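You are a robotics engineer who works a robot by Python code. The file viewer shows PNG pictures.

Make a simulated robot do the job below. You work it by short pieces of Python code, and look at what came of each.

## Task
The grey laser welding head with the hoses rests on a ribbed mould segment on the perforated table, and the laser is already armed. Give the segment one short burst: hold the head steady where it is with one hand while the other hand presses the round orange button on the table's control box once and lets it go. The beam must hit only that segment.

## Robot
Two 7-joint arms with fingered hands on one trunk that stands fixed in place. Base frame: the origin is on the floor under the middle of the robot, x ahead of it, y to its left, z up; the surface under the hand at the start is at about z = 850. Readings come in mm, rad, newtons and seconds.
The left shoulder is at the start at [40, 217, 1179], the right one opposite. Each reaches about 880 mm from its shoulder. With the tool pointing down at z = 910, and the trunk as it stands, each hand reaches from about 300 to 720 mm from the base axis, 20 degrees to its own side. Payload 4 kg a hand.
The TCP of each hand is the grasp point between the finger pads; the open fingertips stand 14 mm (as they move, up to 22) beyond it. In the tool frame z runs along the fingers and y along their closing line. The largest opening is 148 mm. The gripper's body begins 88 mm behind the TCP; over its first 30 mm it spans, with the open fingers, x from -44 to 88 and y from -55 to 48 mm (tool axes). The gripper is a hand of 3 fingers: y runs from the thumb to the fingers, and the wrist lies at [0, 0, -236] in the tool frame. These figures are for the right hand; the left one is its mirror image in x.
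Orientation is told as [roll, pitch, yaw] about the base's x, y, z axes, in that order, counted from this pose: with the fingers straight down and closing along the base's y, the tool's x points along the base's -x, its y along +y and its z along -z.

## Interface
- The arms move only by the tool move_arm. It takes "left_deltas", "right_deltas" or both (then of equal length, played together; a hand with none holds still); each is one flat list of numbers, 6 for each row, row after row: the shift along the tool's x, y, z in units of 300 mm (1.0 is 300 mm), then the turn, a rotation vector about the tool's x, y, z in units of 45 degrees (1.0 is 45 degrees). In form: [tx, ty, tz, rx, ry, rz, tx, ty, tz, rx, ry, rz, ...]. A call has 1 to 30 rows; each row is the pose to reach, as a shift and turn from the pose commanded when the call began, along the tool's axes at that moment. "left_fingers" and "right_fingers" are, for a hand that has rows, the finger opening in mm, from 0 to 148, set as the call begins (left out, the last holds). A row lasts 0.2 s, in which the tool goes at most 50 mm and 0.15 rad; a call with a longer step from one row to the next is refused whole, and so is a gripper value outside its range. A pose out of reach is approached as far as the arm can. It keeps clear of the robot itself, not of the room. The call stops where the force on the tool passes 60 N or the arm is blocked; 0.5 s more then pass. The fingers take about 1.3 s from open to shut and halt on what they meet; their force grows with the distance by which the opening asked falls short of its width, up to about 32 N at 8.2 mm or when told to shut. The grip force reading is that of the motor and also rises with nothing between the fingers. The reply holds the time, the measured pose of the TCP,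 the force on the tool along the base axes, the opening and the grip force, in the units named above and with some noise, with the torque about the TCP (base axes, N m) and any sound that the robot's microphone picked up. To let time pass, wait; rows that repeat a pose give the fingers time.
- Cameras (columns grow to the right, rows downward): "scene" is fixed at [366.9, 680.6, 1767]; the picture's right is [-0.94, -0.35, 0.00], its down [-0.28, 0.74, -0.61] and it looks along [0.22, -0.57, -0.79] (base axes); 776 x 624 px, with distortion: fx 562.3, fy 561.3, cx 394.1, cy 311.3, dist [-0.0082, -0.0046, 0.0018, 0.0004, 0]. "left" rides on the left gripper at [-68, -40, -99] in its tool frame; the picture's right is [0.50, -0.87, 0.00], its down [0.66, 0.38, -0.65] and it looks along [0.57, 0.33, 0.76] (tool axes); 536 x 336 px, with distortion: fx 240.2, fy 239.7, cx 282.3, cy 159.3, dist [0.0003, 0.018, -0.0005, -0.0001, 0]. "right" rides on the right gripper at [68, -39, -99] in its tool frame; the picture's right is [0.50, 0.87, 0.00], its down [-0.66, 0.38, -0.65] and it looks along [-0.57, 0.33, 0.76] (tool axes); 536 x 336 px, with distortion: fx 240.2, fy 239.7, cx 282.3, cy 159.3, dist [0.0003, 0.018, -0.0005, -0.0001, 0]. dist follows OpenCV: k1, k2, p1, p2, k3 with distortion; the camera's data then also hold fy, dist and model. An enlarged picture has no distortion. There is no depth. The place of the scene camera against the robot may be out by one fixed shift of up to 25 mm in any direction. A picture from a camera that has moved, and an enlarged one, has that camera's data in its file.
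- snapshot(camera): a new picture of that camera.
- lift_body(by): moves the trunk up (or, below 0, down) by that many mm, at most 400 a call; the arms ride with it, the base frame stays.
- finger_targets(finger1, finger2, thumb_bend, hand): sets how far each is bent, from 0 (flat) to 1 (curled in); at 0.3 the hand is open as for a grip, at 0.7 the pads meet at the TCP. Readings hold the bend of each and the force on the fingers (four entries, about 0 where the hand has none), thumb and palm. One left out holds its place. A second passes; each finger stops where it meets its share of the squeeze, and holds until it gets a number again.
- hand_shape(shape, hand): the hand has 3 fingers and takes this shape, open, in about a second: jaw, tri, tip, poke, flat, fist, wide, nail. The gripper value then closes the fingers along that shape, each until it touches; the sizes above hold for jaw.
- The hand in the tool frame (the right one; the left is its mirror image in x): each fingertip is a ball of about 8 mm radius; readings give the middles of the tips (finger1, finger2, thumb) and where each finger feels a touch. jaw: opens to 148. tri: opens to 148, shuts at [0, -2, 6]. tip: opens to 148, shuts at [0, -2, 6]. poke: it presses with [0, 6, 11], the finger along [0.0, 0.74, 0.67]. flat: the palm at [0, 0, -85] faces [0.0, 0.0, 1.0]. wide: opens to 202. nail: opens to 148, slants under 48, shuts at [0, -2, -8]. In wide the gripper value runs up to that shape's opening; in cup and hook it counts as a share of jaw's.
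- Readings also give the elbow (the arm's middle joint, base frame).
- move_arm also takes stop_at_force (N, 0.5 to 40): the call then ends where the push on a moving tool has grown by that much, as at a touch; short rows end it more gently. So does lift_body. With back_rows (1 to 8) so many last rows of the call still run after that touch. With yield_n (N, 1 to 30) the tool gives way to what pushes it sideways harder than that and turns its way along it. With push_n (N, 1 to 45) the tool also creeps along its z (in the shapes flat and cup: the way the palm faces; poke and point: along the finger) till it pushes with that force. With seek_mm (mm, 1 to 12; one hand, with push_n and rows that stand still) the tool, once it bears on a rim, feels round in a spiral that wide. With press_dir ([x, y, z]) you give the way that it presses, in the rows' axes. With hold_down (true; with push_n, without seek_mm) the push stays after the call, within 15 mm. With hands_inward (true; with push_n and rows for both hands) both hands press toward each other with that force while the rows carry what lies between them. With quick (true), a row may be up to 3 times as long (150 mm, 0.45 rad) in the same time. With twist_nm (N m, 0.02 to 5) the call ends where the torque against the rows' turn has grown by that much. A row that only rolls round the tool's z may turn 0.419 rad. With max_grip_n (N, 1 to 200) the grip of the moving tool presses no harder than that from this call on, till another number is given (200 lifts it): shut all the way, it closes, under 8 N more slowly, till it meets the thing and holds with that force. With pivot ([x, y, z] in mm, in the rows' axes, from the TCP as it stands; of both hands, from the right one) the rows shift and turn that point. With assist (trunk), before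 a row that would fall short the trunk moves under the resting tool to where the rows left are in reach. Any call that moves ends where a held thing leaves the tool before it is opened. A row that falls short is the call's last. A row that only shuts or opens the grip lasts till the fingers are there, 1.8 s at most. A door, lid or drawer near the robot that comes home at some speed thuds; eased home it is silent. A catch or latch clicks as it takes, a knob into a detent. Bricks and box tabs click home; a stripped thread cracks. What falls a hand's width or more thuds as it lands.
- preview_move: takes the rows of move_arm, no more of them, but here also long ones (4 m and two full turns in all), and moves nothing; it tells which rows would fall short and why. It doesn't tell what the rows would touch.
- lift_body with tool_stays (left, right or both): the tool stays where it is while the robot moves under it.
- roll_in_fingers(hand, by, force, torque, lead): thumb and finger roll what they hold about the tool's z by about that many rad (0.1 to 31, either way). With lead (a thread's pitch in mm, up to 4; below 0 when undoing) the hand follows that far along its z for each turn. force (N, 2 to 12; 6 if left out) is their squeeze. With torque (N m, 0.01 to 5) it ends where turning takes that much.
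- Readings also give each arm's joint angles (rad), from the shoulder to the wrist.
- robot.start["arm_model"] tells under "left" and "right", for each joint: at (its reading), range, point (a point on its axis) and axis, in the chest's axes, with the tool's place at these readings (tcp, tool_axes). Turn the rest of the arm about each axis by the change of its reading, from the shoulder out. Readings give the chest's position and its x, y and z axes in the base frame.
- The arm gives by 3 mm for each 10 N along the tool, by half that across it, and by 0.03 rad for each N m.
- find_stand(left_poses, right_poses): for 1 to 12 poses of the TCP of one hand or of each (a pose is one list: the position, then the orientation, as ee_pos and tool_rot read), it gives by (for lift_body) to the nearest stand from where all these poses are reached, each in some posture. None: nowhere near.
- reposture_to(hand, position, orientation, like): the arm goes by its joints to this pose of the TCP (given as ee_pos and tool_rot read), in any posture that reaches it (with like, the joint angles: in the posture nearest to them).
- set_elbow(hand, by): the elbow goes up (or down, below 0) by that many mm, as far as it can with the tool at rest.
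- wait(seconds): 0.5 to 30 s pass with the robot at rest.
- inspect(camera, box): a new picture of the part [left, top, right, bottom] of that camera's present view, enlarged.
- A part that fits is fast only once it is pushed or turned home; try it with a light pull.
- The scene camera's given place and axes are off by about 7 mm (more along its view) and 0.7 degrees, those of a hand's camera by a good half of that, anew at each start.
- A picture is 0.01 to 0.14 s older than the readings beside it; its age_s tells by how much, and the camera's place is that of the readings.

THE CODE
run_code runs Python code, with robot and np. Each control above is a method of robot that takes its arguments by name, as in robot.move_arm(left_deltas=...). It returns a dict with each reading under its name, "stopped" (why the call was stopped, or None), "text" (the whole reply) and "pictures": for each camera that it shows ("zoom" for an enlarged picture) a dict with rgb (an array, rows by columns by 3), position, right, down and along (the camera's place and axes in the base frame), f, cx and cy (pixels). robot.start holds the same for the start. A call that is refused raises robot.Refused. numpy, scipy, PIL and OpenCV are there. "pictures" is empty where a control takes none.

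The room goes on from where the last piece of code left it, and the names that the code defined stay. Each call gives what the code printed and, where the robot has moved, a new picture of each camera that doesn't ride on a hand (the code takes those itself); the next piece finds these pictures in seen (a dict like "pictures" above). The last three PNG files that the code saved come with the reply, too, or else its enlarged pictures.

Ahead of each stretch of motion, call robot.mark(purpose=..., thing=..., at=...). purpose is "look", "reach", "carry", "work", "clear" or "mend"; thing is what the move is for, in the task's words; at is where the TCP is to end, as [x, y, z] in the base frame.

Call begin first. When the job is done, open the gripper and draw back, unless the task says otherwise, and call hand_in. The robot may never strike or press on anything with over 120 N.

Request:
begin()

```text
The code runs in /workdir/runs/start0.
clock: 0.0
left_ee_pos: [292.7, 347.0, 1258.0]
left_tool_rot: [-0.002, 0.002, 0.001]
left_ft_force: [-0.6, 0.0, -0.7]
left_ft_torque: [-0.01, 0.0, 0.02]
left_grip_width: 147.9
left_gripper_force: 0.0
left_shape: jaw
left_bend: [0.3, 0.3, 0.3]
left_finger forces: [0.1, 0.1, 0.1, 0.1, 0.0, 0.0]
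left_fingertips: [[-70.5, 41.3, 5.8], [71.2, 40.5, 6.1], [-0.5, -81.5, 6.0]]
left_joint angles: [0.133, 2.436, 0.29, 1.929, -1.251, 1.946, -1.759]
left_elbow: [31.5, 448.9, 1464.5]
right_ee_pos: [449.8, 48.9, 1214.5]
right_tool_rot: [0.0, 0.002, -0.001]
right_ft_force: [0.1, 0.1, 0.6]
right_ft_torque: [0.01, -0.01, -0.01]
right_grip_width: 147.8
right_gripper_force: 0.0
right_shape: jaw
right_bend: [0.3, 0.3, 0.3]
right_finger forces: [0.0, 0.0, 0.0, 0.0, 0.1, 0.0]
right_fingertips: [[71.0, 40.8, 5.2], [-71.3, 40.9, 5.6], [0.6, -82.1, 6.4]]
right_joint angles: [2.117, 0.047, -1.492, 1.274, -1.895, 2.281, 2.054]
right_elbow: [352.4, -204.6, 1371.4]
trunk travel left (down, up): [-350.0, 156.0]
chest position: [3.6, 2.8, 1178.3]
chest axes: [[1.0, -0.0004, -0.0034], [0.0004, 1.0, -0.0016], [0.0034, 0.0016, 1.0]]
at 0 s; pictures: scene
```

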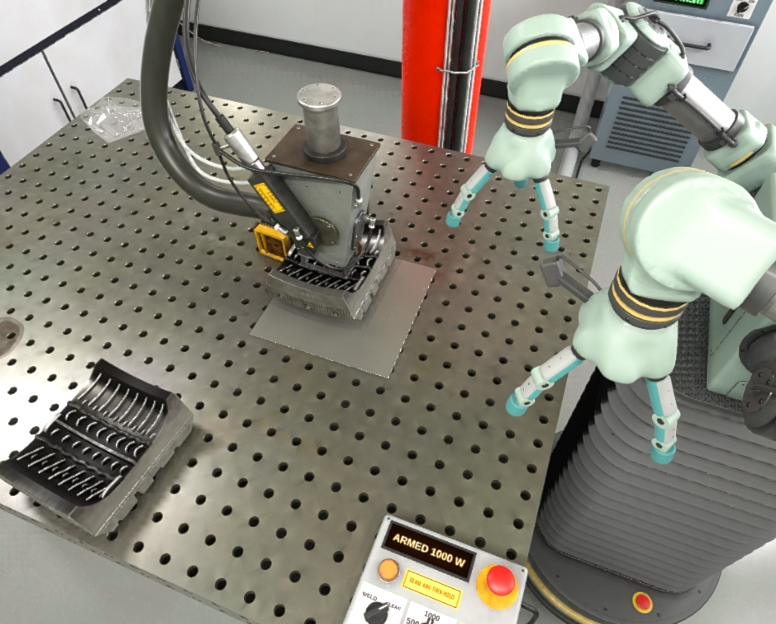

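```python
from PIL import Image
print(robot.start.keys())
def save(p,name):
    Image.fromarray(np.asarray(p['rgb']).astype(np.uint8)).save(name)
def info(p):
    return {k:(np.round(v,4).tolist() if not isinstance(v,str) else v) for k,v in p.items() if k!='rgb'}
S0=robot.start['pictures']['scene']
print(info(S0))
z1=robot.inspect(camera='scene',box=[220,60,440,340])['pictures']['zoom']; save(z1,'z1.png'); print(info(z1))
z2=robot.inspect(camera='scene',box=[330,490,550,624])['pictures']['zoom']; save(z2,'z2.png'); print(info(z2))
print(robot.start['arm_model'])
```

```text
dict_keys(['stopped', 'text', 'clock', 'left_ee_pos', 'left_tool_rot', 'left_ft_force', 'left_ft_torque', 'left_grip_width', 'left_gripper_force', 'left_shape', 'left_bend', 'left_finger forces', 'left_fingertips', 'left_joint angles', 'left_elbow', 'right_ee_pos', 'right_tool_rot', 'right_ft_force', 'right_ft_torque', 'right_grip_width', 'right_gripper_force', 'right_shape', 'right_bend', 'right_finger forces', 'right_fingertips', 'right_joint angles', 'right_elbow', 'trunk travel left (down, up)', 'chest position', 'chest axes', 'pictures', 'arm_model'])
{'position': [366.9, 680.6, 1767.0], 'right': [-0.9353, -0.3538, 0.0], 'down': [-0.2797, 0.7394, -0.6124], 'along': [0.2167, -0.5728, -0.7906], 'f': 562.3, 'cx': 394.1, 'cy': 311.3, 'fy': 561.3, 'dist': [-0.0082, -0.0046, 0.0018, 0.0004, 0.0], 'model': 'radial', 'age_s': 0.135}
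{'position': [366.9, 680.6, 1767.0], 'right': [-0.9353, -0.3538, 0.0], 'down': [-0.2797, 0.7394, -0.6124], 'along': [0.2167, -0.5728, -0.7906], 'f': 1253.4, 'cx': 531.6, 'cy': 564.4, 'age_s': 0.135}
{'position': [366.9, 680.6, 1767.0], 'right': [-0.9353, -0.3538, 0.0], 'down': [-0.2797, 0.7394, -0.6124], 'along': [0.2167, -0.5728, -0.7906], 'f': 1979.8, 'cx': 226.2, 'cy': -513.5, 'age_s': 0.135}
{'left': {'at': [0.13334, 2.43613, 0.28885, 1.92807, -1.25123, 1.94639, -1.75999], 'range': [[-1.15192, 2.96706], [-0.40143, 2.56563], [-2.56563, 2.56563], [0.03491, 2.51327], [-2.86234, 2.86234], [-2.86234, 2.86234], [-3.00197, 3.00197]], 'point': [[36.0, 144.5, 1.2], [36.0, 214.6, 1.3], [24.7, 285.5, 84.1], [25.9, 444.5, 286.6], [112.9, 422.2, 313.7], [283.4, 340.9, 319.3], [283.7, 341.0, 264.3]], 'axis': [[0.0, -1.0, -0.0016], [0.9907, -0.0002, 0.1363], [0.1038, -0.6471, -0.7553], [0.3669, 0.7307, -0.5757], [-0.9024, 0.43, -0.0293], [-0.1657, 0.8497, 0.5006], [-0.0057, -0.0016, 1.0]], 'slides': [False, False, False, False, False, False, False], 'tcp': [284.7, 341.3, 83.6], 'tool_axes': [[-1.0, 0.0001, -0.0057], [0.0001, 1.0, 0.0016], [0.0057, 0.0016, -1.0]]}, 'right': {'at': [2.11726, 0.0473, -1.49138, 1.27339, -1.89543, 2.2808, 2.05408], 'range': [[-1.15192, 2.96706], [-0.40143, 2.56563], [-2.56563, 2.56563], [0.03491, 2.51327], [-2.86234, 2.86234], [-2.86234, 2.86234], [-3.00197, 3.00197]], 'point': [[36.0, -148.3, 0.7], [36.0, -218.5, 0.6], [129.4, -223.7, 57.8], [347.1, -206.1, 194.0], [393.6, -132.9, 229.7], [440.5, 44.3, 275.6], [440.8, 44.4, 220.6]], 'axis': [[0.0, -1.0, -0.0016], [0.5225, 0.0014, -0.8526], [0.8517, -0.0481, 0.5219], [-0.5241, -0.0805, 0.8479], [0.2483, 0.9378, 0.2426], [-0.3996, 0.7684, -0.4998], [0.0048, 0.003, -1.0]], 'slides': [False, False, False,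 False, False, False, False], 'tcp': [441.7, 45.0, 39.9], 'tool_axes': [[-1.0, 0.0004, -0.0048], [0.0004, 1.0, 0.003], [0.0048, 0.003, -1.0]]}}
at 0 s; pictures: z1.png, z2.png
```

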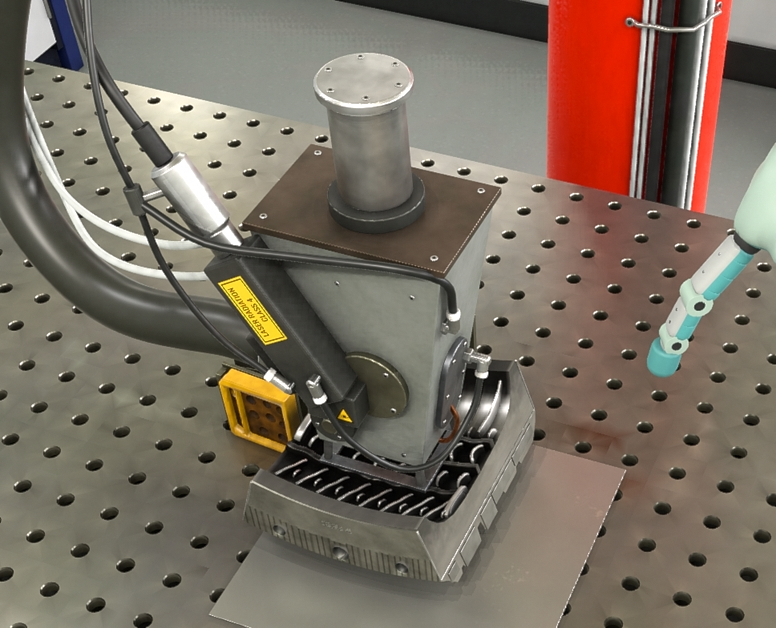

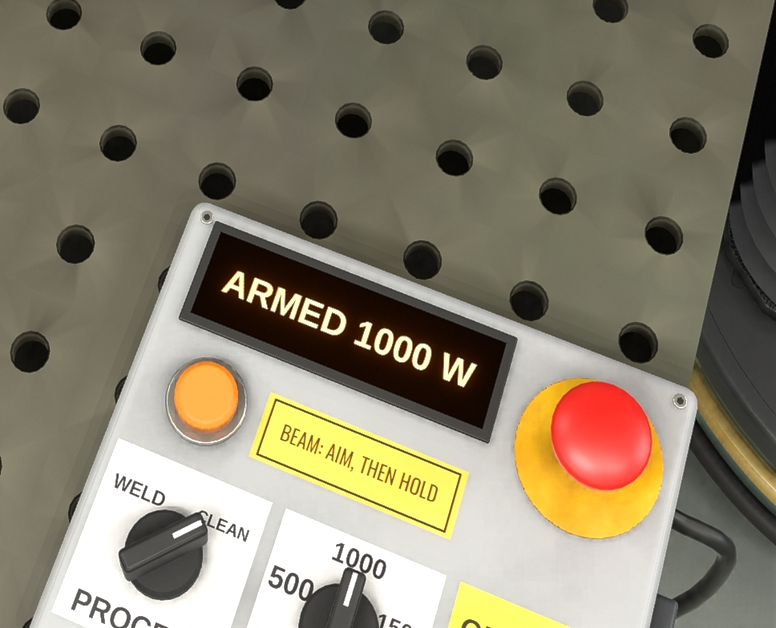

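```python
L0=robot.snapshot(camera='left')['pictures']['left']; save(L0,'l0.png'); print(info(L0))
R0=robot.snapshot(camera='right')['pictures']['right']; save(R0,'r0.png'); print(info(R0))
```

```text
{'position': [363.8, 305.6, 1357.9], 'right': [-0.5003, -0.8659, 0.0007], 'down': [-0.6549, 0.3789, 0.6539], 'along': [-0.5664, 0.3267, -0.7566], 'f': 240.2, 'cx': 282.3, 'cy': 159.3, 'fy': 239.7, 'dist': [0.0003, 0.018, -0.0005, -0.0001, 0.0], 'model': 'radial', 'age_s': 0.139}
{'position': [381.9, 10.1, 1314.8], 'right': [-0.4994, 0.8665, 0.002], 'down': [0.6574, 0.3774, 0.6522], 'along': [0.5643, 0.3269, -0.7581], 'f': 240.2, 'cx': 282.3, 'cy': 159.3, 'fy': 239.7, 'dist': [0.0003, 0.018, -0.0005, -0.0001, 0.0], 'model': 'radial', 'age_s': 0.115}
at 0 s; pictures: l0.png, r0.png
```

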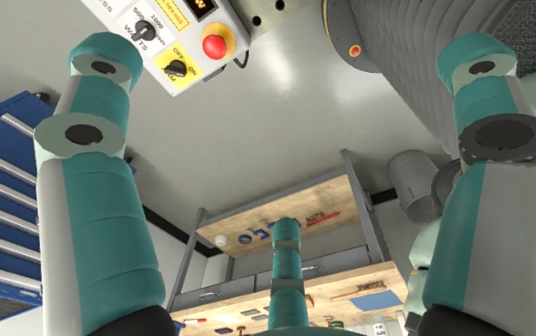

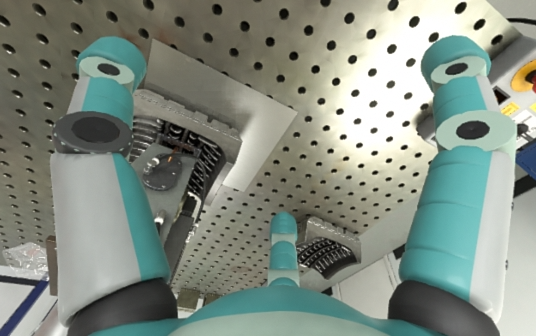

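```python
zl=robot.inspect(camera='left',box=[70,0,270,125])['pictures']['zoom']; save(zl,'zl.png'); print(info(zl))
zr=robot.inspect(camera='right',box=[30,80,290,336])['pictures']['zoom']; save(zr,'zr.png'); print(info(zr))
zr2=robot.inspect(camera='right',box=[400,10,536,180])['pictures']['zoom']; save(zr2,'zr2.png'); print(info(zr2))
```

```text
{'position': [363.8, 305.6, 1357.9], 'right': [-0.5003, -0.8659, 0.0007], 'down': [-0.6549, 0.3789, 0.6539], 'along': [-0.5664, 0.3267, -0.7566], 'f': 637.5, 'cx': 562.7, 'cy': 421.7, 'age_s': 0.139}
{'position': [381.9, 10.1, 1314.8], 'right': [-0.4994, 0.8665, 0.002], 'down': [0.6574, 0.3774, 0.6522], 'along': [0.5643, 0.3269, -0.7581], 'f': 311.7, 'cx': 373.3, 'cy': 102.9, 'age_s': 0.115}
{'position': [381.9, 10.1, 1314.8], 'right': [-0.4994, 0.8665, 0.002], 'down': [0.6574, 0.3774, 0.6522], 'along': [0.5643, 0.3269, -0.7581], 'f': 471.2, 'cx': -28.6, 'cy': 291.0, 'age_s': 0.115}
at 0 s; pictures: zl.png, zr.png, zr2.png
```

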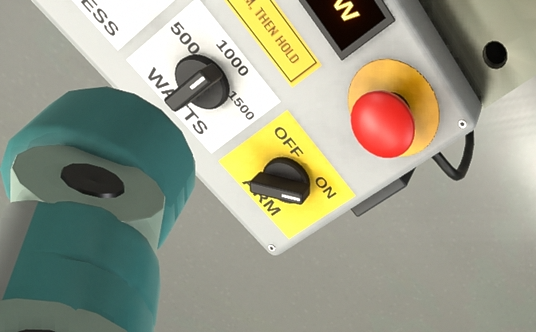

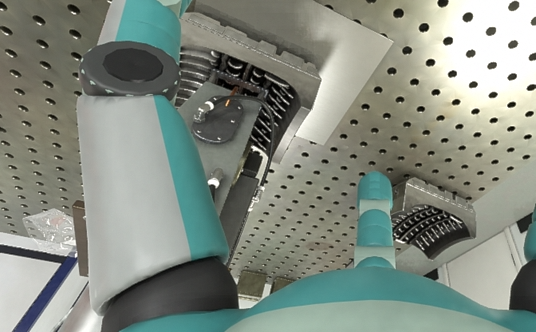

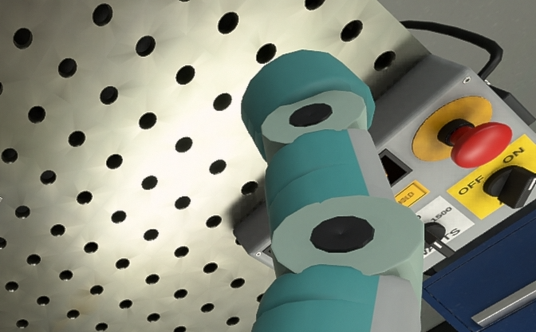

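```python
import cv2
def ray(p,u,v):
    if 'dist' in p:
        K=np.array([[p['f'],0,p['cx']],[0,p.get('fy',p['f']),p['cy']],[0,0,1]])
        x,y=cv2.undistortPoints(np.array([[[u,v]]],float),K,np.array(p['dist']))[0,0]
    else:
        x=(u-p['cx'])/p['f'];y=(v-p['cy'])/p['f']
    d=x*np.array(p['right'])+y*np.array(p['down'])+np.array(p['along'])
    return np.array(p['position'],float),d/np.linalg.norm(d)
def tri(*obs):
    A=np.zeros((3,3));b=np.zeros(3);rs=[ray(*o) for o in obs]
    for o,d in rs:
        M=np.eye(3)-np.outer(d,d);A+=M;b+=M@o
    X=np.linalg.solve(A,b)
    return X.round(1),[round(float(np.linalg.norm(np.cross(X-o,d))),1) for o,d in rs]
def onz(p,u,v,z):
    o,d=ray(p,u,v);return (o+d*(z-o[2])/d[2]).round(1)
def proj(p,X):
    d=np.array(X,float)-np.array(p['position'])
    c=np.array([d@np.array(p['right']),d@np.array(p['down']),d@np.array(p['along'])])
    if 'dist' in p:
        K=np.array([[p['f'],0,p['cx']],[0,p.get('fy',p['f']),p['cy']],[0,0,1]])
        return cv2.projectPoints(c[None],np.zeros(3),np.zeros(3),K,np.array(p['dist']))[0][0,0]
    return np.array([p['f']*c[0]/c[2]+p['cx'],p['f']*c[1]/c[2]+p['cy']])
print('screwTR',tri((z2,680,401),(zl,462,124),(zr2,467,80)), tri((zl,462,124),(zr2,467,80)))
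print('screwTL',tri((z2,206,217),(zr2,258,254)))
print('red',tri((z2,601,434),(zl,382,124),(zr2,484,145)))
print('label TR',tri((z2,468,472),(zl,319,66),(zr2,420,180)))
print('label BR',tri((z2,451,539),(zl,294,90),(zr2,431,190)))
print('disp BR',tri((z2,490,443),(zl,343,60)))
print('sheet corner',tri((S0,388.5,377),(zr,393,41)), tri((S0,436,268),(R0,151,39)),tri((S0,250,333),(zr,325,144)))
for z in (850,):
    print(onz(S0,388.5,377,z),onz(zr,393,41,z),onz(S0,436,268,z),onz(R0,151,39,z))
# own fingertips for checking the scene camera
st=robot.start
from scipy.spatial.transform import Rotation as Rot
R0t=np.diag([-1,1,-1.])
def Rm(rpy): return Rot.from_euler('xyz',rpy).as_matrix()@R0t
for h in ('left','right'):
    for t in st[h+'_fingertips']:
        X=np.array(st[h+'_ee_pos'])+Rm(st[h+'_tool_rot'])@np.array(t)
        print(h,X.round(1),proj(S0,X).round(1))
```

```text
screwTR (array([277.3, 429.7, 902.4]), [12.5, 8.5, 4.2]) (array([284.3, 427.5, 905.6]), [2.1, 2.1])
screwTL (array([479.5, 428. , 904.7]), [8.2, 8.2])
red (array([307.3, 462.5, 938.3]), [12.4, 9.6, 2.9])
label TR (array([350.1, 485.6, 907.5]), [12.0, 9.8, 2.3])
label BR (array([349.2, 510.5, 904. ]), [11.9, 8.4, 3.4])
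disp BR (array([343.7, 471.4, 903.2]), [11.0, 11.0])
sheet corner (array([579.1, 168.6, 859.1]), [8.8, 8.8]) (array([ 580.6, -121.8,  867.2]), [10.5, 10.5]) (array([866.2, 173.8, 862.7]), [4.1, 4.1])
[572.5 167.2 850. ] [592.5 170.7 850. ] [ 574.9 -129.   850. ] [ 599.6 -132.2  850. ]
left [ 363.1  388.4 1252. ] [498.9 409.6]
left [ 221.4  387.4 1252. ] [641.9 455.2]
left [ 293.3  265.5 1252.2] [586.9 337.2]
right [ 378.8   89.8 1209.4] [536.3 240.6]
right [ 521.1   89.7 1208.8] [438.9 216.1]
right [ 449.1  -33.2 1208.1] [507.7 176.9]
at 0 s; pictures: none, as the robot has not moved
```

```python
za=robot.inspect(camera='scene',box=[430,170,580,270])['pictures']['zoom']; save(za,'za.png')
zb=robot.inspect(camera='scene',box=[490,340,700,480])['pictures']['zoom']; save(zb,'zb.png')
zc=robot.inspect(camera='scene',box=[255,75,395,205])['pictures']['zoom']; save(zc,'zc.png')
for p in (za,zb,zc): print(info(p),p['rgb'].shape)
```

```text
{'position': [366.9, 680.6, 1767.0], 'right': [-0.9353, -0.3538, 0.0], 'down': [-0.2797, 0.7394, -0.6124], 'along': [0.2167, -0.5728, -0.7906], 'f': 2901.1, 'cx': -185.4, 'cy': 787.3, 'age_s': 0.135} (628, 776, 3)
{'position': [366.9, 680.6, 1767.0], 'right': [-0.9353, -0.3538, 0.0], 'down': [-0.2797, 0.7394, -0.6124], 'along': [0.2167, -0.5728, -0.7906], 'f': 2071.6, 'cx': -353.4, 'cy': -49.8, 'age_s': 0.135} (628, 776, 3)
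{'position': [366.9, 680.6, 1767.0], 'right': [-0.9353, -0.3538, 0.0], 'down': [-0.2797, 0.7394, -0.6124], 'along': [0.2167, -0.5728, -0.7906], 'f': 2691.6, 'cx': 720.2, 'cy': 1138.9, 'age_s': 0.135} (628, 776, 3)
at 0 s; pictures: za.png, zb.png, zc.png
```

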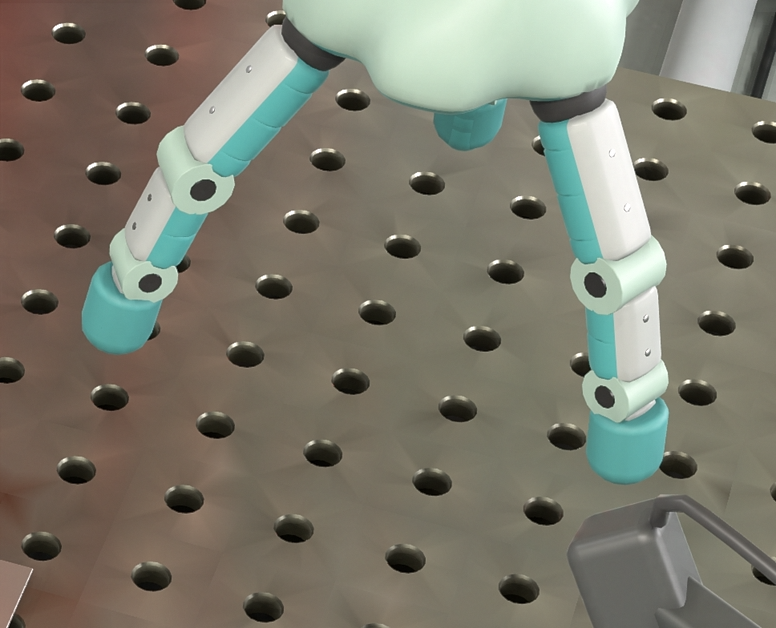

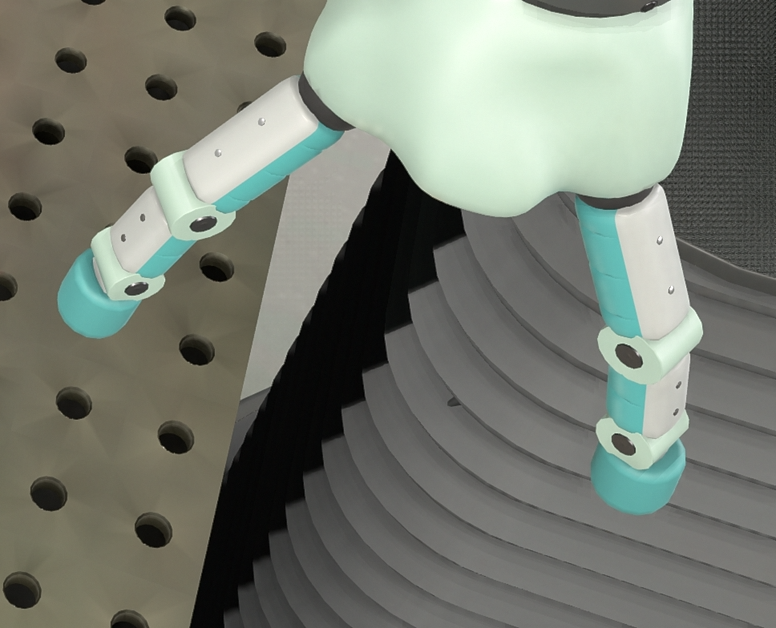

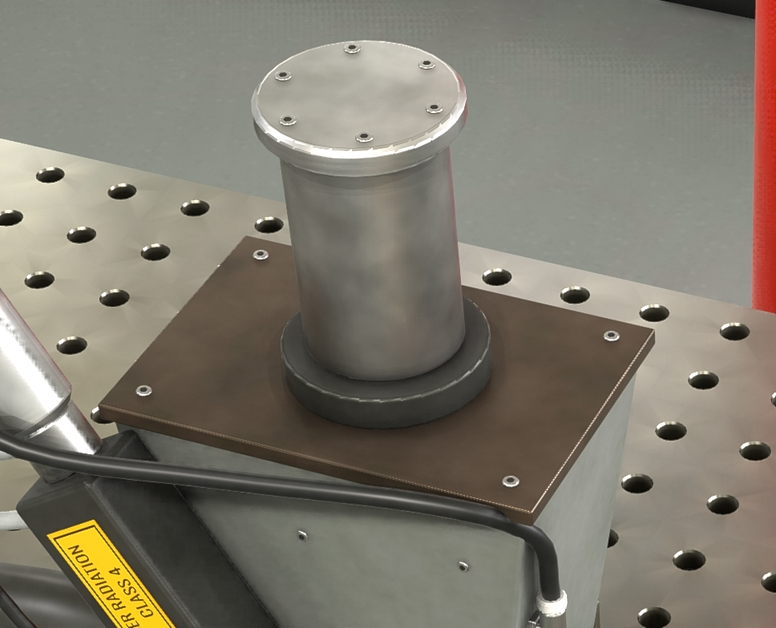

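```python
zd=robot.inspect(camera='right',box=[110,110,240,290])['pictures']['zoom']; save(zd,'zd.png')
ze=robot.inspect(camera='right',box=[0,200,130,336])['pictures']['zoom']; save(ze,'ze.png')
zf=robot.inspect(camera='scene',box=[250,170,410,330])['pictures']['zoom']; save(zf,'zf.png')
for p in (zd,ze,zf): print(info(p),p['rgb'].shape)
```

```text
{'position': [381.9, 10.1, 1314.8], 'right': [-0.4994, 0.8665, 0.002], 'down': [0.6574, 0.3774, 0.6522], 'along': [0.5643, 0.3269, -0.7581], 'f': 442.1, 'cx': 464.4, 'cy': 90.8, 'age_s': 0.115} (332, 536, 3)
{'position': [381.9, 10.1, 1314.8], 'right': [-0.4994, 0.8665, 0.002], 'down': [0.6574, 0.3774, 0.6522], 'along': [0.5643, 0.3269, -0.7581], 'f': 590.6, 'cx': 707.3, 'cy': -97.6, 'age_s': 0.115} (332, 536, 3)
{'position': [366.9, 680.6, 1767.0], 'right': [-0.9353, -0.3538, 0.0], 'down': [-0.2797, 0.7394, -0.6124], 'along': [0.2167, -0.5728, -0.7906], 'f': 2198.5, 'cx': 639.2, 'cy': 555.3, 'age_s': 0.135} (628, 776, 3)
at 0 s; pictures: zd.png, ze.png, zf.png
```

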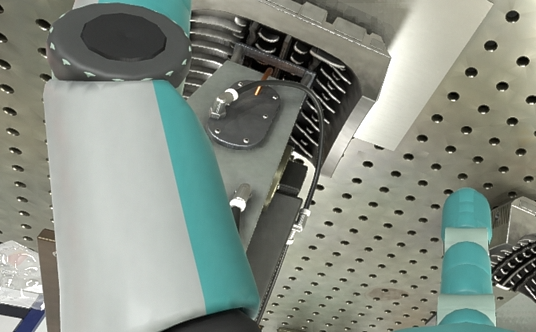

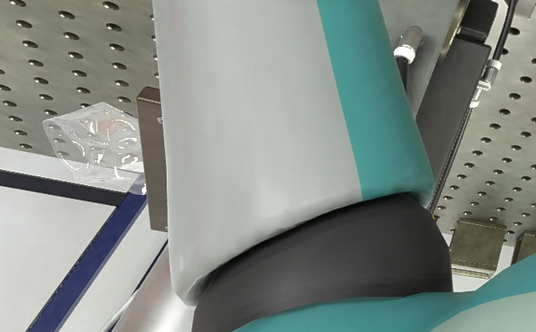

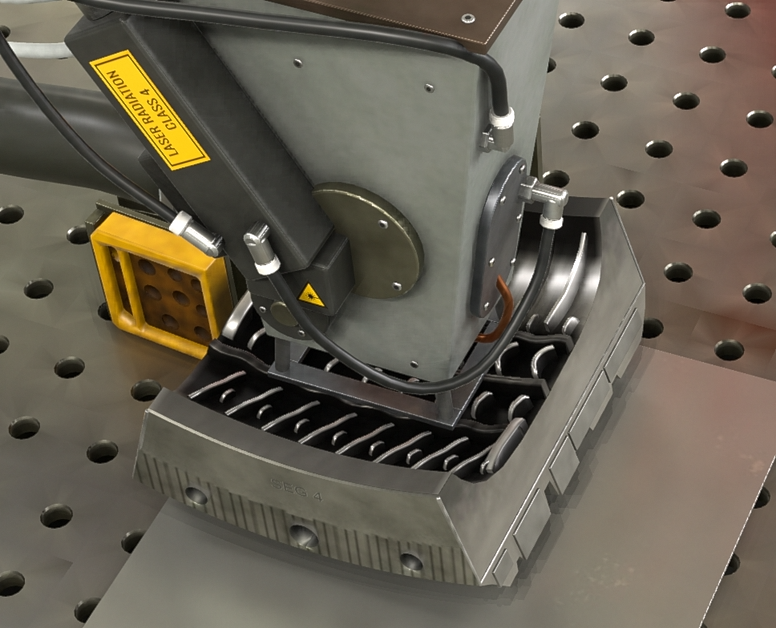

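```python
from scipy import ndimage as ni
def holes(p,thr,amin,amax):
    g=np.asarray(p['rgb']).astype(float).mean(2)
    bg=cv2.medianBlur(g.astype(np.uint8),31).astype(float)
    m=(g<bg*thr)&(bg>60)
    lab,n=ni.label(m);out=[]
    for i,s in enumerate(ni.find_objects(lab)):
        mm=lab[s]==i+1;a=mm.sum()
        h,w=mm.shape
        if amin<=a<=amax and a/(h*w)>0.6 and 0.45<h/w<2.0:
            yy,xx=np.nonzero(mm);out.append((xx.mean()+s[1].start,yy.mean()+s[0].start))
    return np.array(out)
Hs=holes(S0,0.55,15,160);Hr=holes(R0,0.55,12,120)
Ps=np.array([onz(S0,u,v,850) for u,v in Hs]);Pr=np.array([onz(R0,u,v,850) for u,v in Hr])
import matplotlib; matplotlib.use('Agg'); import matplotlib.pyplot as plt
plt.figure(figsize=(10,10));plt.plot(Ps[:,0],Ps[:,1],'b.');plt.plot(Pr[:,0],Pr[:,1],'r.');plt.axis([200,1300,-600,600]);plt.grid();plt.savefig('grid.png')
```

```text
Traceback (most recent call last):
  File "code7", line 16, in <module>
    import matplotlib; matplotlib.use('Agg'); import matplotlib.pyplot as plt
    ^^^^^^^^^^^^^^^^^
ModuleNotFoundError: No module named 'matplotlib'
at 0 s; pictures: none, as the robot has not moved
```

```python
def topplot(sets,name):
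    im=np.full((1100,1200,3),255,np.uint8)
    for P,c in sets:
        for x,y,*_ in P:
            cv2.circle(im,(int(600-y),int(1300-x)),3,c,-1)
    for x in range(200,1301,100): cv2.putText(im,str(x),(0,1300-x),0,0.4,(0,0,0))
    for y in range(-500,601,100): cv2.putText(im,str(y),(600-y,1090),0,0.4,(0,0,0))
    Image.fromarray(im).save(name)
topplot([(Ps,(0,0,255)),(Pr,(255,0,0))],'grid.png')
```

```text
at 0 s; pictures: grid.png
```

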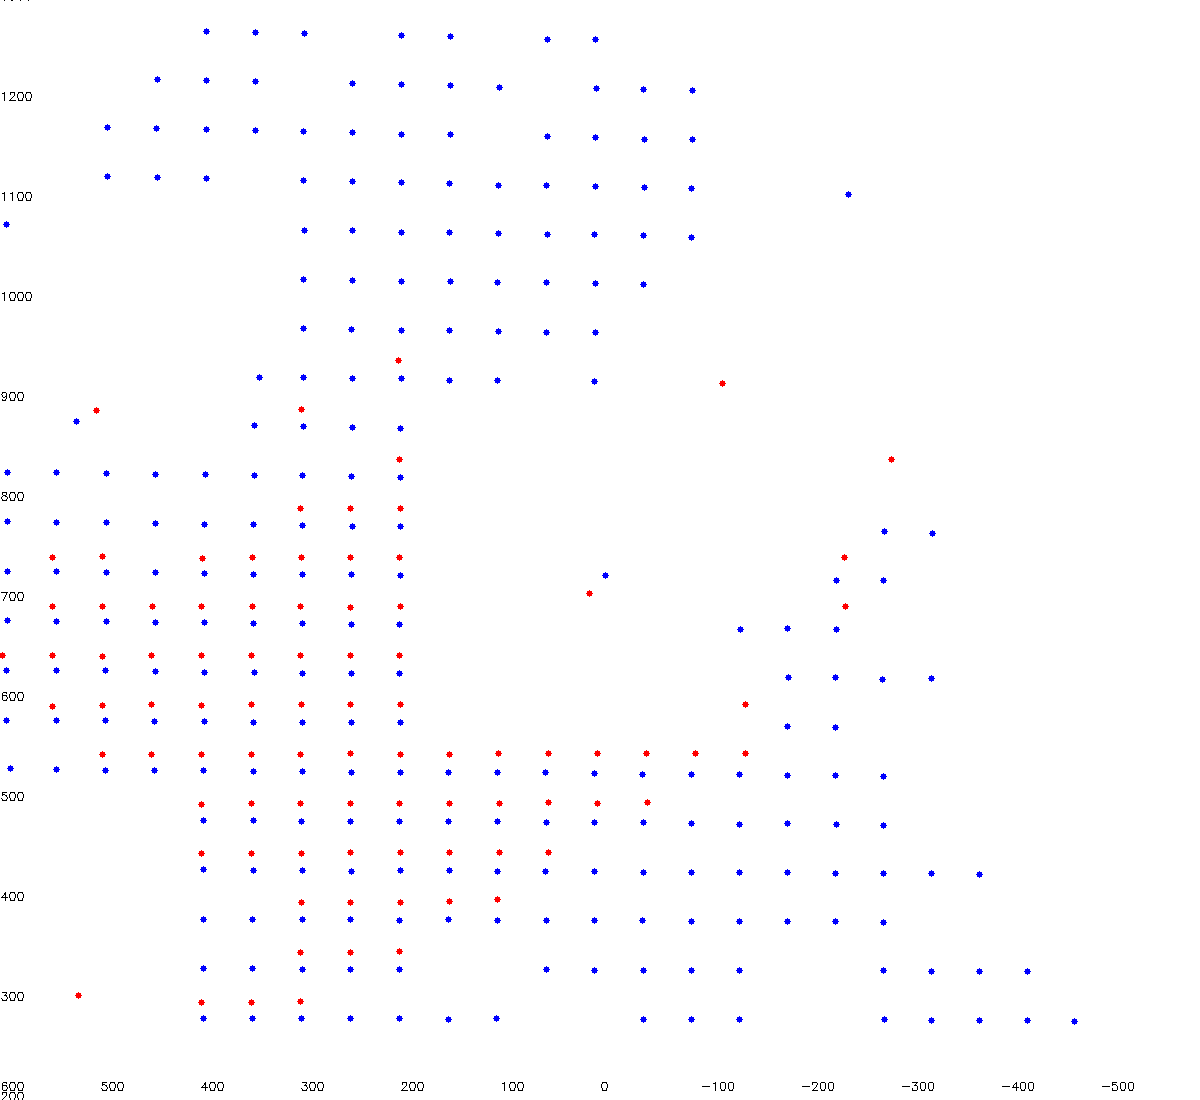

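```python
from scipy.optimize import least_squares
def adj(p,c):
    q={k:v for k,v in p.items() if k!='rgb'}
    Rr=Rot.from_rotvec(c[3:6]).as_matrix()
    q['position']=np.array(p['position'])+c[:3]
    for k in ('right','down','along'): q[k]=Rr@np.array(p[k])
    return q
def projn(p,X):
    d=np.atleast_2d(X)-np.array(p['position'])
    c=np.stack([d@np.array(p['right']),d@np.array(p['down']),d@np.array(p['along'])],1)
    if 'dist' in p:
        K=np.array([[p['f'],0,p['cx']],[0,p.get('fy',p['f']),p['cy']],[0,0,1]])
        return cv2.projectPoints(c,np.zeros(3),np.zeros(3),K,np.array(p['dist']))[0][:,0]
    return np.stack([p['f']*c[:,0]/c[:,2]+p['cx'],p['f']*c[:,1]/c[:,2]+p['cy']],1)
def idx(P,H,x0,y0,sx,sy,sh):
    i=(P[:,0]-sh*(P[:,1]-y0)-x0)/sx; j=(P[:,1]-y0)/sy
    ok=(abs(i-i.round())<0.2)&(abs(j-j.round())<0.22)&(P[:,0]<1100)&(P[:,1]>-350)&(P[:,1]<650)
    return np.stack([i.round(),j.round()],1)[ok],H[ok]
Is,Hs2=idx(Ps,Hs,528,200,49.3,48.7,0.006); Ir,Hr2=idx(Pr,Hr,546,200,49.3,49.5,0)
print(len(Is),len(Ir))
feats={
'screwTR':[('s',z2,680,401),('l',zl,462,124),('r',zr2,467,80)],
'screwTL':[('s',z2,206,217),('r',zr2,258,254)],
'labTR':[('s',z2,468,472),('l',zl,319,66),('r',zr2,420,180)],
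'labBR':[('s',z2,451,539),('l',zl,294,90),('r',zr2,431,190)],
'dispBR':[('s',z2,490,443),('l',zl,343,60)],
'dispTR':[('s',z2,517,338),('l',zl,395,17)],
'sheet1':[('s',S0,388.5,377),('r',zr,393,41)],
'sheet2':[('s',z1,627,470),('r',R0,151,39)],
'sheet3':[('s',z1,210,616),('r',zr,325,144)],
'ring1':[('s',zf,503,119),('r',zd,238,202)],
'ring2':[('s',zf,552,221),('r',zd,231,95)],
'plateNR':[('s',zc,655,330),('r',ze,138,99)],
'plateFR':[('s',zc,247,237),('r',ze,151,230)],
}
tipobs=[(za,(521.1,89.7,1208.8),(118,320)),(za,(378.8,89.8,1209.4),(626,448)),(za,(449.1,-33.2,1208.1),(467,117)),(zb,(363.1,388.4,1252.),(96,303)),(zb,(221.4,387.4,1252.),(637,481))]
names=list(feats)
X0=np.concatenate([np.zeros(18),[546,200,848,0,50],*[tri(*[o[1:] for o in feats[n]])[0] for n in names]])
def res(x):
    C={'s':x[0:6],'l':x[6:12],'r':x[12:18]};gx,gy,gz,ga,gp=x[18:23];r=[]
    r+=list(C['s'][:3]/14)+list(C['s'][3:]/0.008)
    for k in 'lr': r+=list(C[k][:3]/2.5)+list(C[k][3:]/0.005)
    r+=[(gp-50)/0.3]
    Rg=np.array([[np.cos(ga),-np.sin(ga)],[np.sin(ga),np.cos(ga)]])
    for k,p,I,H in (('s',S0,Is,Hs2),('r',R0,Ir,Hr2)):
        G=np.c_[(I*gp)@Rg.T+[gx,gy],np.full(len(I),gz)]
        r+=list(((projn(adj(p,C[k]),G)-H)/1.5).ravel())
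    for n,name in enumerate(names):
        X=x[23+3*n:26+3*n]
        for k,p,u,v in feats[name]:
            s=0.7*p['f']/(562 if k=='s' else 300)
            r+=list((projn(adj(p,C[k]),X)[0]-[u,v])/s)
    for p,X,uv in tipobs: r+=list((projn(adj(p,C['s']),np.array(X))[0]-uv)/8)
    return np.array(r)
sol=least_squares(res,X0,loss='soft_l1',x_scale='jac')
x=sol.x;CS,CL,CR=x[:6],x[6:12],x[12:18]
np.set_printoptions(suppress=True,precision=3)
print(CS,CL,CR,x[18:23],sep='\n')
F={}
for n,name in enumerate(names):
    F[name]=x[23+3*n:26+3*n]
    print(name,tri(*[(adj(p,{'s':CS,'l':CL,'r':CR}[k]),u,v) for k,p,u,v in feats[name]]))
for p,X,uv in tipobs: print(projn(adj(p,CS),np.array(X))[0]-uv)
```

```text
193 86
[15.131 18.547 -1.457 -0.018 -0.004  0.005]
[-1.426  0.766 -0.553  0.001  0.002  0.   ]
[ 0.279 -1.853  0.89  -0.002 -0.005 -0.002]
[550.18  198.159 848.492   0.001  49.783]
screwTR (array([283.7, 430.3, 900.1]), [0.0, 0.6, 0.6])
screwTL (array([492.2, 430.6, 900.2]), [0.4, 0.4])
labTR (array([356.7, 487.7, 903.4]), [0.5, 0.7, 1.2])
labBR (array([355.8, 512.8, 899.9]), [0.6, 0.7, 0.2])
dispBR (array([352. , 473.4, 899.5]), [0.2, 0.2])
dispTR (array([353.2, 429.9, 898.1]), [0.6, 0.6])
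sheet1 (array([594.9, 167.2, 852.5]), [0.1, 0.1])
sheet2 (array([ 598.9, -134.1,  853.5]), [2.2, 2.2])
sheet3 (array([891.6, 174.1, 851.3]), [1.1, 1.1])
ring1 (array([ 714.1,   -0.4, 1117.5]), [0.1, 0.1])
ring2 (array([ 710.9,  -42.8, 1021.3]), [0.4, 0.4])
plateNR (array([ 709.6,  -91.9, 1177.2]), [0.1, 0.1])
plateFR (array([ 878.4,  -92.3, 1176.9]), [0.3, 0.3])
[ 3.43  -4.103]
[-4.116 -5.563]
[2.128 2.287]
[7.655 9.102]
[-5.316 -0.503]
at 0 s; pictures: none, as the robot has not moved
```

```python
a=lambda p: adj(p,CS)
for uv in [(655,330),(247,237),(99,405),(533,514)]: print('plate',onz(a(zc),*uv,1177))
sc=[onz(a(zc),*uv,1178) for uv in [(611,336),(261,255),(144,391),(511,481)]];print(sc,np.mean(sc,0))
topc=np.mean([(352,48),(427,65),(434,108),(364,137),(288,120),(283,76)],0);print(topc)
for z in range(1260,1330,10):
    print(z,onz(a(zc),*topc,z),np.linalg.norm(onz(a(zc),252,100,z)-onz(a(zc),467,100,z)))
for z in (1177,1185,1190,1195): print('collar',z,onz(a(zc),280,352,z),onz(a(zc),491,335,z))
for z in (1200,1280): print('cyl',z,np.linalg.norm(onz(a(zc),283,165,z)-onz(a(zc),450,150,z)),np.linalg.norm(onz(a(zc),302,335,z)-onz(a(zc),465,320,z)))
for z in (900,905,910,915): print('btn',z,onz(a(z2),206,394,z),onz(a(z2),206,402,z),np.linalg.norm(onz(a(z2),174,394,z)-onz(a(z2),238,394,z)))
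print('red',tri((a(z2),601,434),(adj(zl,CL),382,124),(adj(zr2,CR),484,145)))
print('knob',onz(a(z2),163,550,910),onz(a(z2),340,615,910))
zg=robot.inspect(camera='scene',box=[355,540,425,600])['pictures']['zoom']; save(zg,'zg.png')
```

```text
plate [ 709.8  -92.4 1177. ]
plate [ 878.1  -91.7 1177. ]
plate [ 878.8   22.1 1177. ]
plate [ 709.1   22.4 1177. ]
[array([ 723. ,  -81.7, 1178. ]), array([ 866.7,  -81.5, 1178. ]), array([ 866.9,   10.1, 1178. ]), array([ 722.9,    9.7, 1178. ])] [ 794.875  -35.85  1178.   ]
[358.     92.333]
1260 [ 812.9  -73.7 1260. ] 75.00566645260885
1270 [ 804.4  -58.4 1270. ] 73.5196572353272
1280 [ 795.9  -43.1 1280. ] 71.99736106274999
1290 [ 787.3  -27.8 1290. ] 70.51134660464233
1300 [ 778.8  -12.5 1300. ] 69.02535765934135
1310 [ 770.3    2.7 1310. ] 67.59622770539788
1320 [ 761.8   18.  1320. ] 66.07397369615363
collar 1177 [ 832.8  -30.  1177. ] [ 765.   -67.6 1177. ]
collar 1185 [ 826.6  -20.1 1185. ] [ 759.8  -57.1 1185. ]
collar 1190 [ 822.8  -13.9 1190. ] [ 756.6  -50.6 1190. ]
collar 1195 [ 819.    -7.7 1195. ] [ 753.3  -44.1 1195. ]
cyl 1200 63.66160538346491 57.938070385541856
cyl 1280 54.60622675116822 49.73932046178356
btn 900 [465.7 497.5 900. ] [464.6 500.3 900. ] 26.184155514356366
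btn 905 [465.2 498.6 905. ] [464.1 501.5 905. ] 26.148040079516466
btn 910 [464.7 499.8 910. ] [463.6 502.6 910. ] 25.925470101812977
btn 915 [464.3 500.9 915. ] [463.2 503.8 915. ] 25.832150510555664
red (array([313.5, 464. , 935.1]), [0.1, 0.6, 0.7])
knob [459.6 558.5 910. ] [388.5 554.9 910. ]
at 0 s; pictures: zg.png
```

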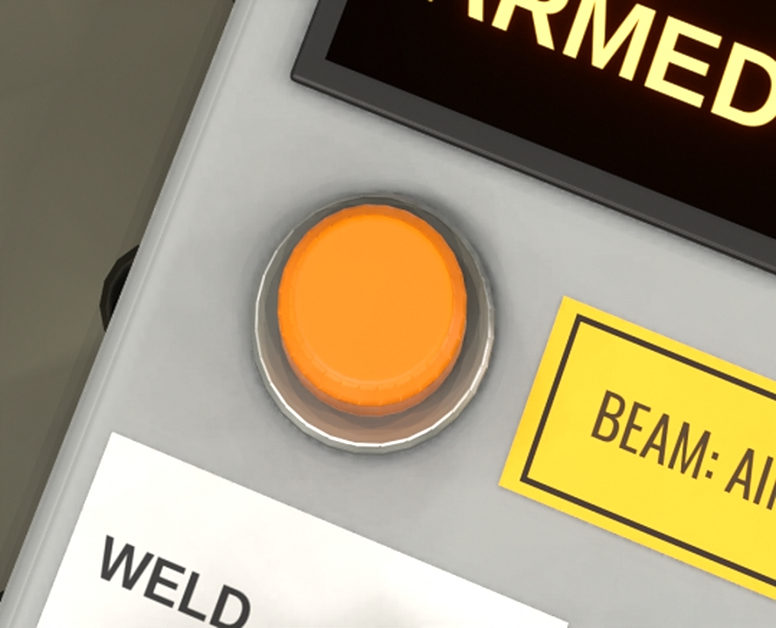

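```python
from scipy.spatial.transform import Slerp
cmd={h:[np.array(st[h+'_ee_pos'],float),Rm(st[h+'_tool_rot'])] for h in ('left','right')}
def rows(h,poses):
    p0,R0_=cmd[h];out=[];prev=np.zeros(3)
    for p,R in poses:
        rv=Rot.from_matrix(R0_.T@R).as_rotvec()
        n=np.linalg.norm(rv)
        if n>1e-6:
            alt=rv*(1-2*np.pi/n)
            if np.linalg.norm(alt-prev)<np.linalg.norm(rv-prev): rv=alt
        prev=rv
        out+=list(R0_.T@(np.array(p)-p0)/300)+list(rv/(np.pi/4))
    return [float(v) for v in out]
def rpy(R): return Rot.from_matrix(R@R0t.T).as_euler('xyz')
Cc=np.array([794,-35.5,1233.])
def Rside(phi,th=0):
    z=np.array([np.cos(phi)*np.cos(th),np.sin(phi)*np.cos(th),-np.sin(th)]);y=np.array([np.sin(phi),-np.cos(phi),0]);return np.c_[np.cross(y,z),y,z]
def ease(n,k=0.18):
    t=(np.arange(n)+0.5)/n; v=np.minimum(1,np.minimum(t,1-t)/k); s=np.cumsum(v); return s/s[-1]
for phid in (15,30):
  for sg in (1,-1):
    phi=np.radians(phid);Rg=Rside(phi);P=Cc+Rg@np.array([0,29,-125.])
    p0,Ra=cmd['right']
    rv=Rot.from_matrix(Ra.T@Rg).as_rotvec();n=np.linalg.norm(rv)
    if np.sign(rv[2])!=sg: rv=rv*(1-2*np.pi/n)
    path=[(p0+(P-p0)*s,Ra@Rot.from_rotvec(rv*s).as_matrix()) for s in ease(28)]
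    r=robot.preview_move(right_deltas=rows('right',path))
    print(phid,sg,rv,np.linalg.norm(rv),P,'\n',r['text'])
```

```text
15 1 [-2.083  0.275  2.079] 2.955847604915995 [ 680.765  -95.864 1233.   ] 
 every row is in reach
right fingertips at the last pose, as now bent (base frame): [[696.0, -135.0, 1305.0], [696.0, -135.0, 1163.0], [664.0, -16.0, 1234.0]]
15 -1 [ 2.345 -0.309 -2.34 ] 3.3273377022635913 [ 680.765  -95.864 1233.   ] 
 right hand would fall short: row 22, 23, 24, 25, 26, 27, 28 (row 22: joint 3, 5 at its end (1 is at the shoulder); short by 10.0 mm and 0.122 rad; another posture of the arm reaches the last pose; with assist the robot looks for a place from which the rows are in reach)
right fingertips at the last pose, as now bent (base frame): [[696.0, -135.0, 1305.0], [696.0, -135.0, 1163.0], [664.0, -16.0, 1234.0]]
30 1 [-1.928  0.517  1.924] 2.7724249960329574 [ 700.247 -123.115 1233.   ] 
 every row is in reach
right fingertips at the last pose, as now bent (base frame): [[725.0, -157.0, 1305.0], [725.0, -157.0, 1163.0], [663.0, -50.0, 1234.0]]
30 -1 [ 2.441 -0.654 -2.437] 3.5107603111466297 [ 700.247 -123.115 1233.   ] 
 right hand would fall short: row 20, 21, 22, 23, 24, 25, 26, 27, 28 (row 20: joint 3, 5 at its end (1 is at the shoulder); short by 13.0 mm and 0.14 rad; another posture of the arm reaches the last pose; with assist the robot looks for a place from which the rows are in reach)
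right fingertips at the last pose, as now bent (base frame): [[725.0, -157.0, 1305.0], [725.0, -157.0, 1163.0], [663.0, -50.0, 1234.0]]
at 0 s; pictures: scene
```

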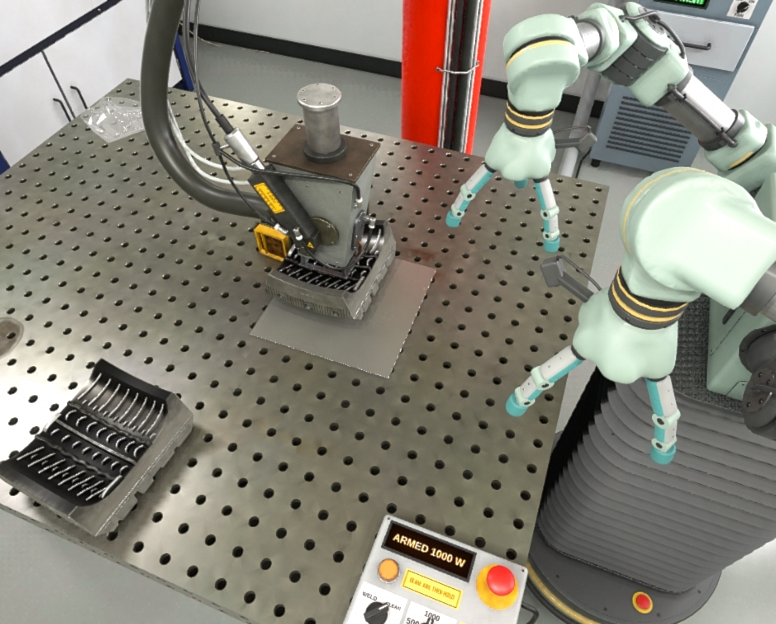

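```python
phi=np.radians(20);Rg=Rside(phi)
Pg=Cc+Rg@np.array([0,26.5,-4.])
robot.mark(purpose='reach',thing='laser welding head',at=Pg.round(0).tolist())
r=robot.finger_targets(finger1=0.59,finger2=0.59,hand='right');print(r['text'])
robot.mark(purpose='reach',thing='round orange button',at=[464,501,925])
r=robot.hand_shape(shape='poke',hand='left');print(r['text'])
L1=robot.snapshot(camera='left')['pictures']['left']; save(L1,'l1.png')
zb2=robot.inspect(camera='scene',box=[500,270,730,480])['pictures']['zoom']; save(zb2,'zb2.png')
```

```text
clock: 2.2
left_ee_pos: [292.5, 346.6, 1257.7]
left_tool_rot: [-0.004, 0.002, 0.001]
left_ft_force: [-0.1, 0.3, 0.6]
left_mean force: [-0.03, -0.01, -0.03]
left_ft_torque: [-0.04, 0.0, -0.02]
left_grip_width: 147.9
left_gripper_force: 0.0
left_shape: jaw
left_bend: [0.3, 0.3, 0.3]
left_finger forces: [0.0, 0.1, 0.0, 0.0, 0.0, 0.1]
left_fingertips: [[-70.5, 41.3, 5.8], [71.2, 40.5, 6.1], [-0.5, -81.5, 6.0]]
left_joint angles: [0.133, 2.436, 0.29, 1.929, -1.25, 1.946, -1.758]
left_elbow: [31.5, 448.9, 1464.5]
right_ee_pos: [448.3, 47.5, 1214.0]
right_tool_rot: [-0.002, 0.004, -0.001]
right_ft_force: [0.8, 0.5, 0.8]
right_mean force: [-0.05, 0.05, -0.18]
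right_ft_torque: [0.0, 0.01, 0.0]
right_grip_width: 84.1
right_gripper_force: 0.1
right_shape: fingers
right_bend: [0.59, 0.59, 0.32]
right_finger forces: [0.0, 0.0, 0.0, 0.0, 0.1, 0.0]
right_fingertips: [[25.4, 13.4, 5.9], [-25.0, 13.7, 5.8], [0.6, -82.1, 6.4]]
right_joint angles: [2.119, 0.051, -1.491, 1.278, -1.894, 2.283, 2.054]
right_elbow: [351.7, -205.4, 1372.4]
trunk travel left (down, up): [-350.0, 156.0]
chest position: [3.5, 2.8, 1178.3]
chest axes: [[1.0, 0.0, -0.0033], [0.0, 1.0, -0.0016], [0.0033, 0.0016, 1.0]]
clock: 3.8
left_ee_pos: [292.6, 346.6, 1257.6]
left_tool_rot: [-0.004, 0.002, 0.001]
left_ft_force: [0.0, -0.4, -0.2]
left_ft_torque: [-0.02, -0.02, -0.02]
left_grip_width: 0.1
left_gripper_force: 0.0
left_shape: poke
left_bend: [0.78, 0.78, 0.94]
left_finger forces: [0.0, 0.1, 0.0, 0.0, 0.0, 0.1]
left_fingertips: [[-15.1, 7.5, -29.9], [15.4, 8.7, -31.1], [0.5, 4.3, 4.9]]
left_joint angles: [0.133, 2.436, 0.29, 1.929, -1.25, 1.946, -1.759]
left_elbow: [31.5, 448.9, 1464.5]
right_ee_pos: [447.8, 47.2, 1214.4]
right_tool_rot: [-0.002, 0.004, -0.001]
right_ft_force: [0.1, -0.5, 0.3]
right_ft_torque: [0.0, 0.02, -0.01]
right_grip_width: 84.1
right_gripper_force: 0.1
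right_shape: fingers
right_bend: [0.59, 0.59, 0.32]
right_finger forces: [0.0, 0.0, 0.0, 0.0, 0.0, 0.0]
right_fingertips: [[25.4, 13.4, 5.9], [-25.0, 13.7, 5.8], [0.6, -82.1, 6.4]]
right_joint angles: [2.121, 0.051, -1.491, 1.279, -1.894, 2.285, 2.056]
right_elbow: [351.6, -204.3, 1371.3]
trunk travel left (down, up): [-350.0, 156.0]
chest position: [3.6, 2.8, 1178.3]
chest axes: [[1.0, 0.0, -0.0034], [0.0, 1.0, -0.0016], [0.0034, 0.0016, 1.0]]
at 4 s; pictures: scene, l1.png, zb2.png
```

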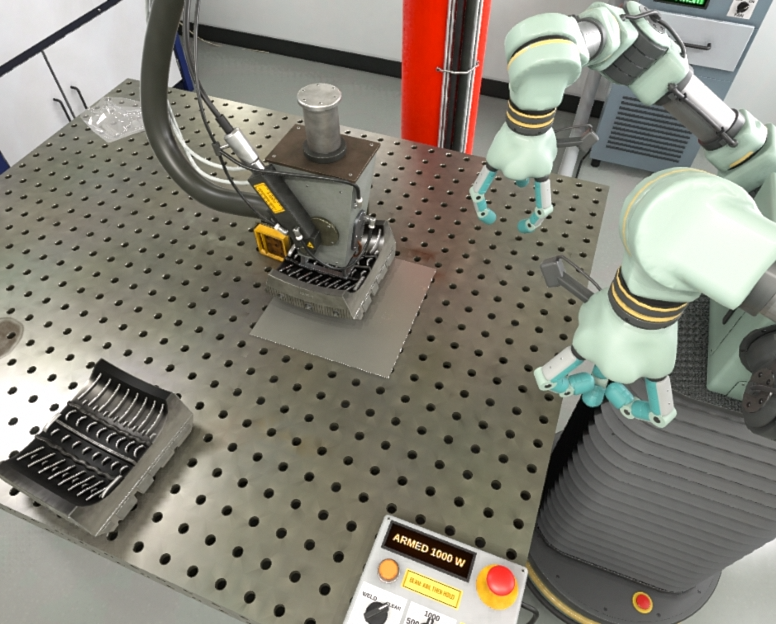

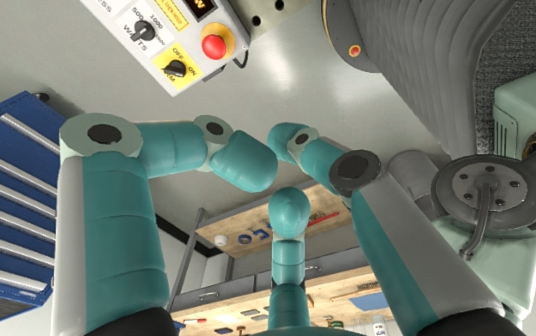

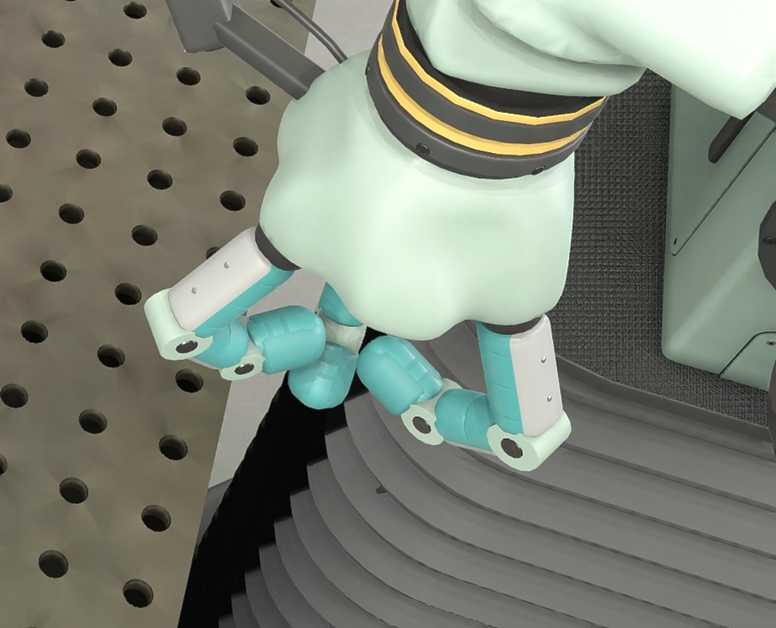

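```python
za2=robot.inspect(camera='scene',box=[455,150,575,250])['pictures']['zoom']; save(za2,'za2.png')
R1=robot.snapshot(camera='right')['pictures']['right']; save(R1,'r1.png')
rs=r
def onplane(p,u,v,P0,n):
    o,d=ray(p,u,v);return o+d*((P0-o)@n)/(d@n)
# open-hand joints (za), finger at base +x side: plane through tool axis
T0=np.array(st['right_ee_pos'])
for ang,pts in ((30,[(310,48),(197,170),(146,267),(118,320)]),(150,[(568,105),(619,274),(626,390),(626,448)])):
    e=np.array([np.cos(np.radians(ang)),np.sin(np.radians(ang)),0]);n=np.cross(e,[0,0,1])
    print([ (round((onplane(a(za),u,v,T0,n)-T0)@e,1),round(T0[2]-onplane(a(za),u,v,T0,n)[2],1)) for u,v in pts])
```

```text
[(np.float64(39.5), np.float64(-81.6)), (np.float64(65.7), np.float64(-44.6)), (np.float64(76.8), np.float64(-11.9)), (np.float64(83.1), np.float64(6.9))]
[(np.float64(38.8), np.float64(-82.1)), (np.float64(66.7), np.float64(-44.5)), (np.float64(78.5), np.float64(-11.9)), (np.float64(83.6), np.float64(5.9))]
at 4 s; pictures: za2.png, r1.png
```

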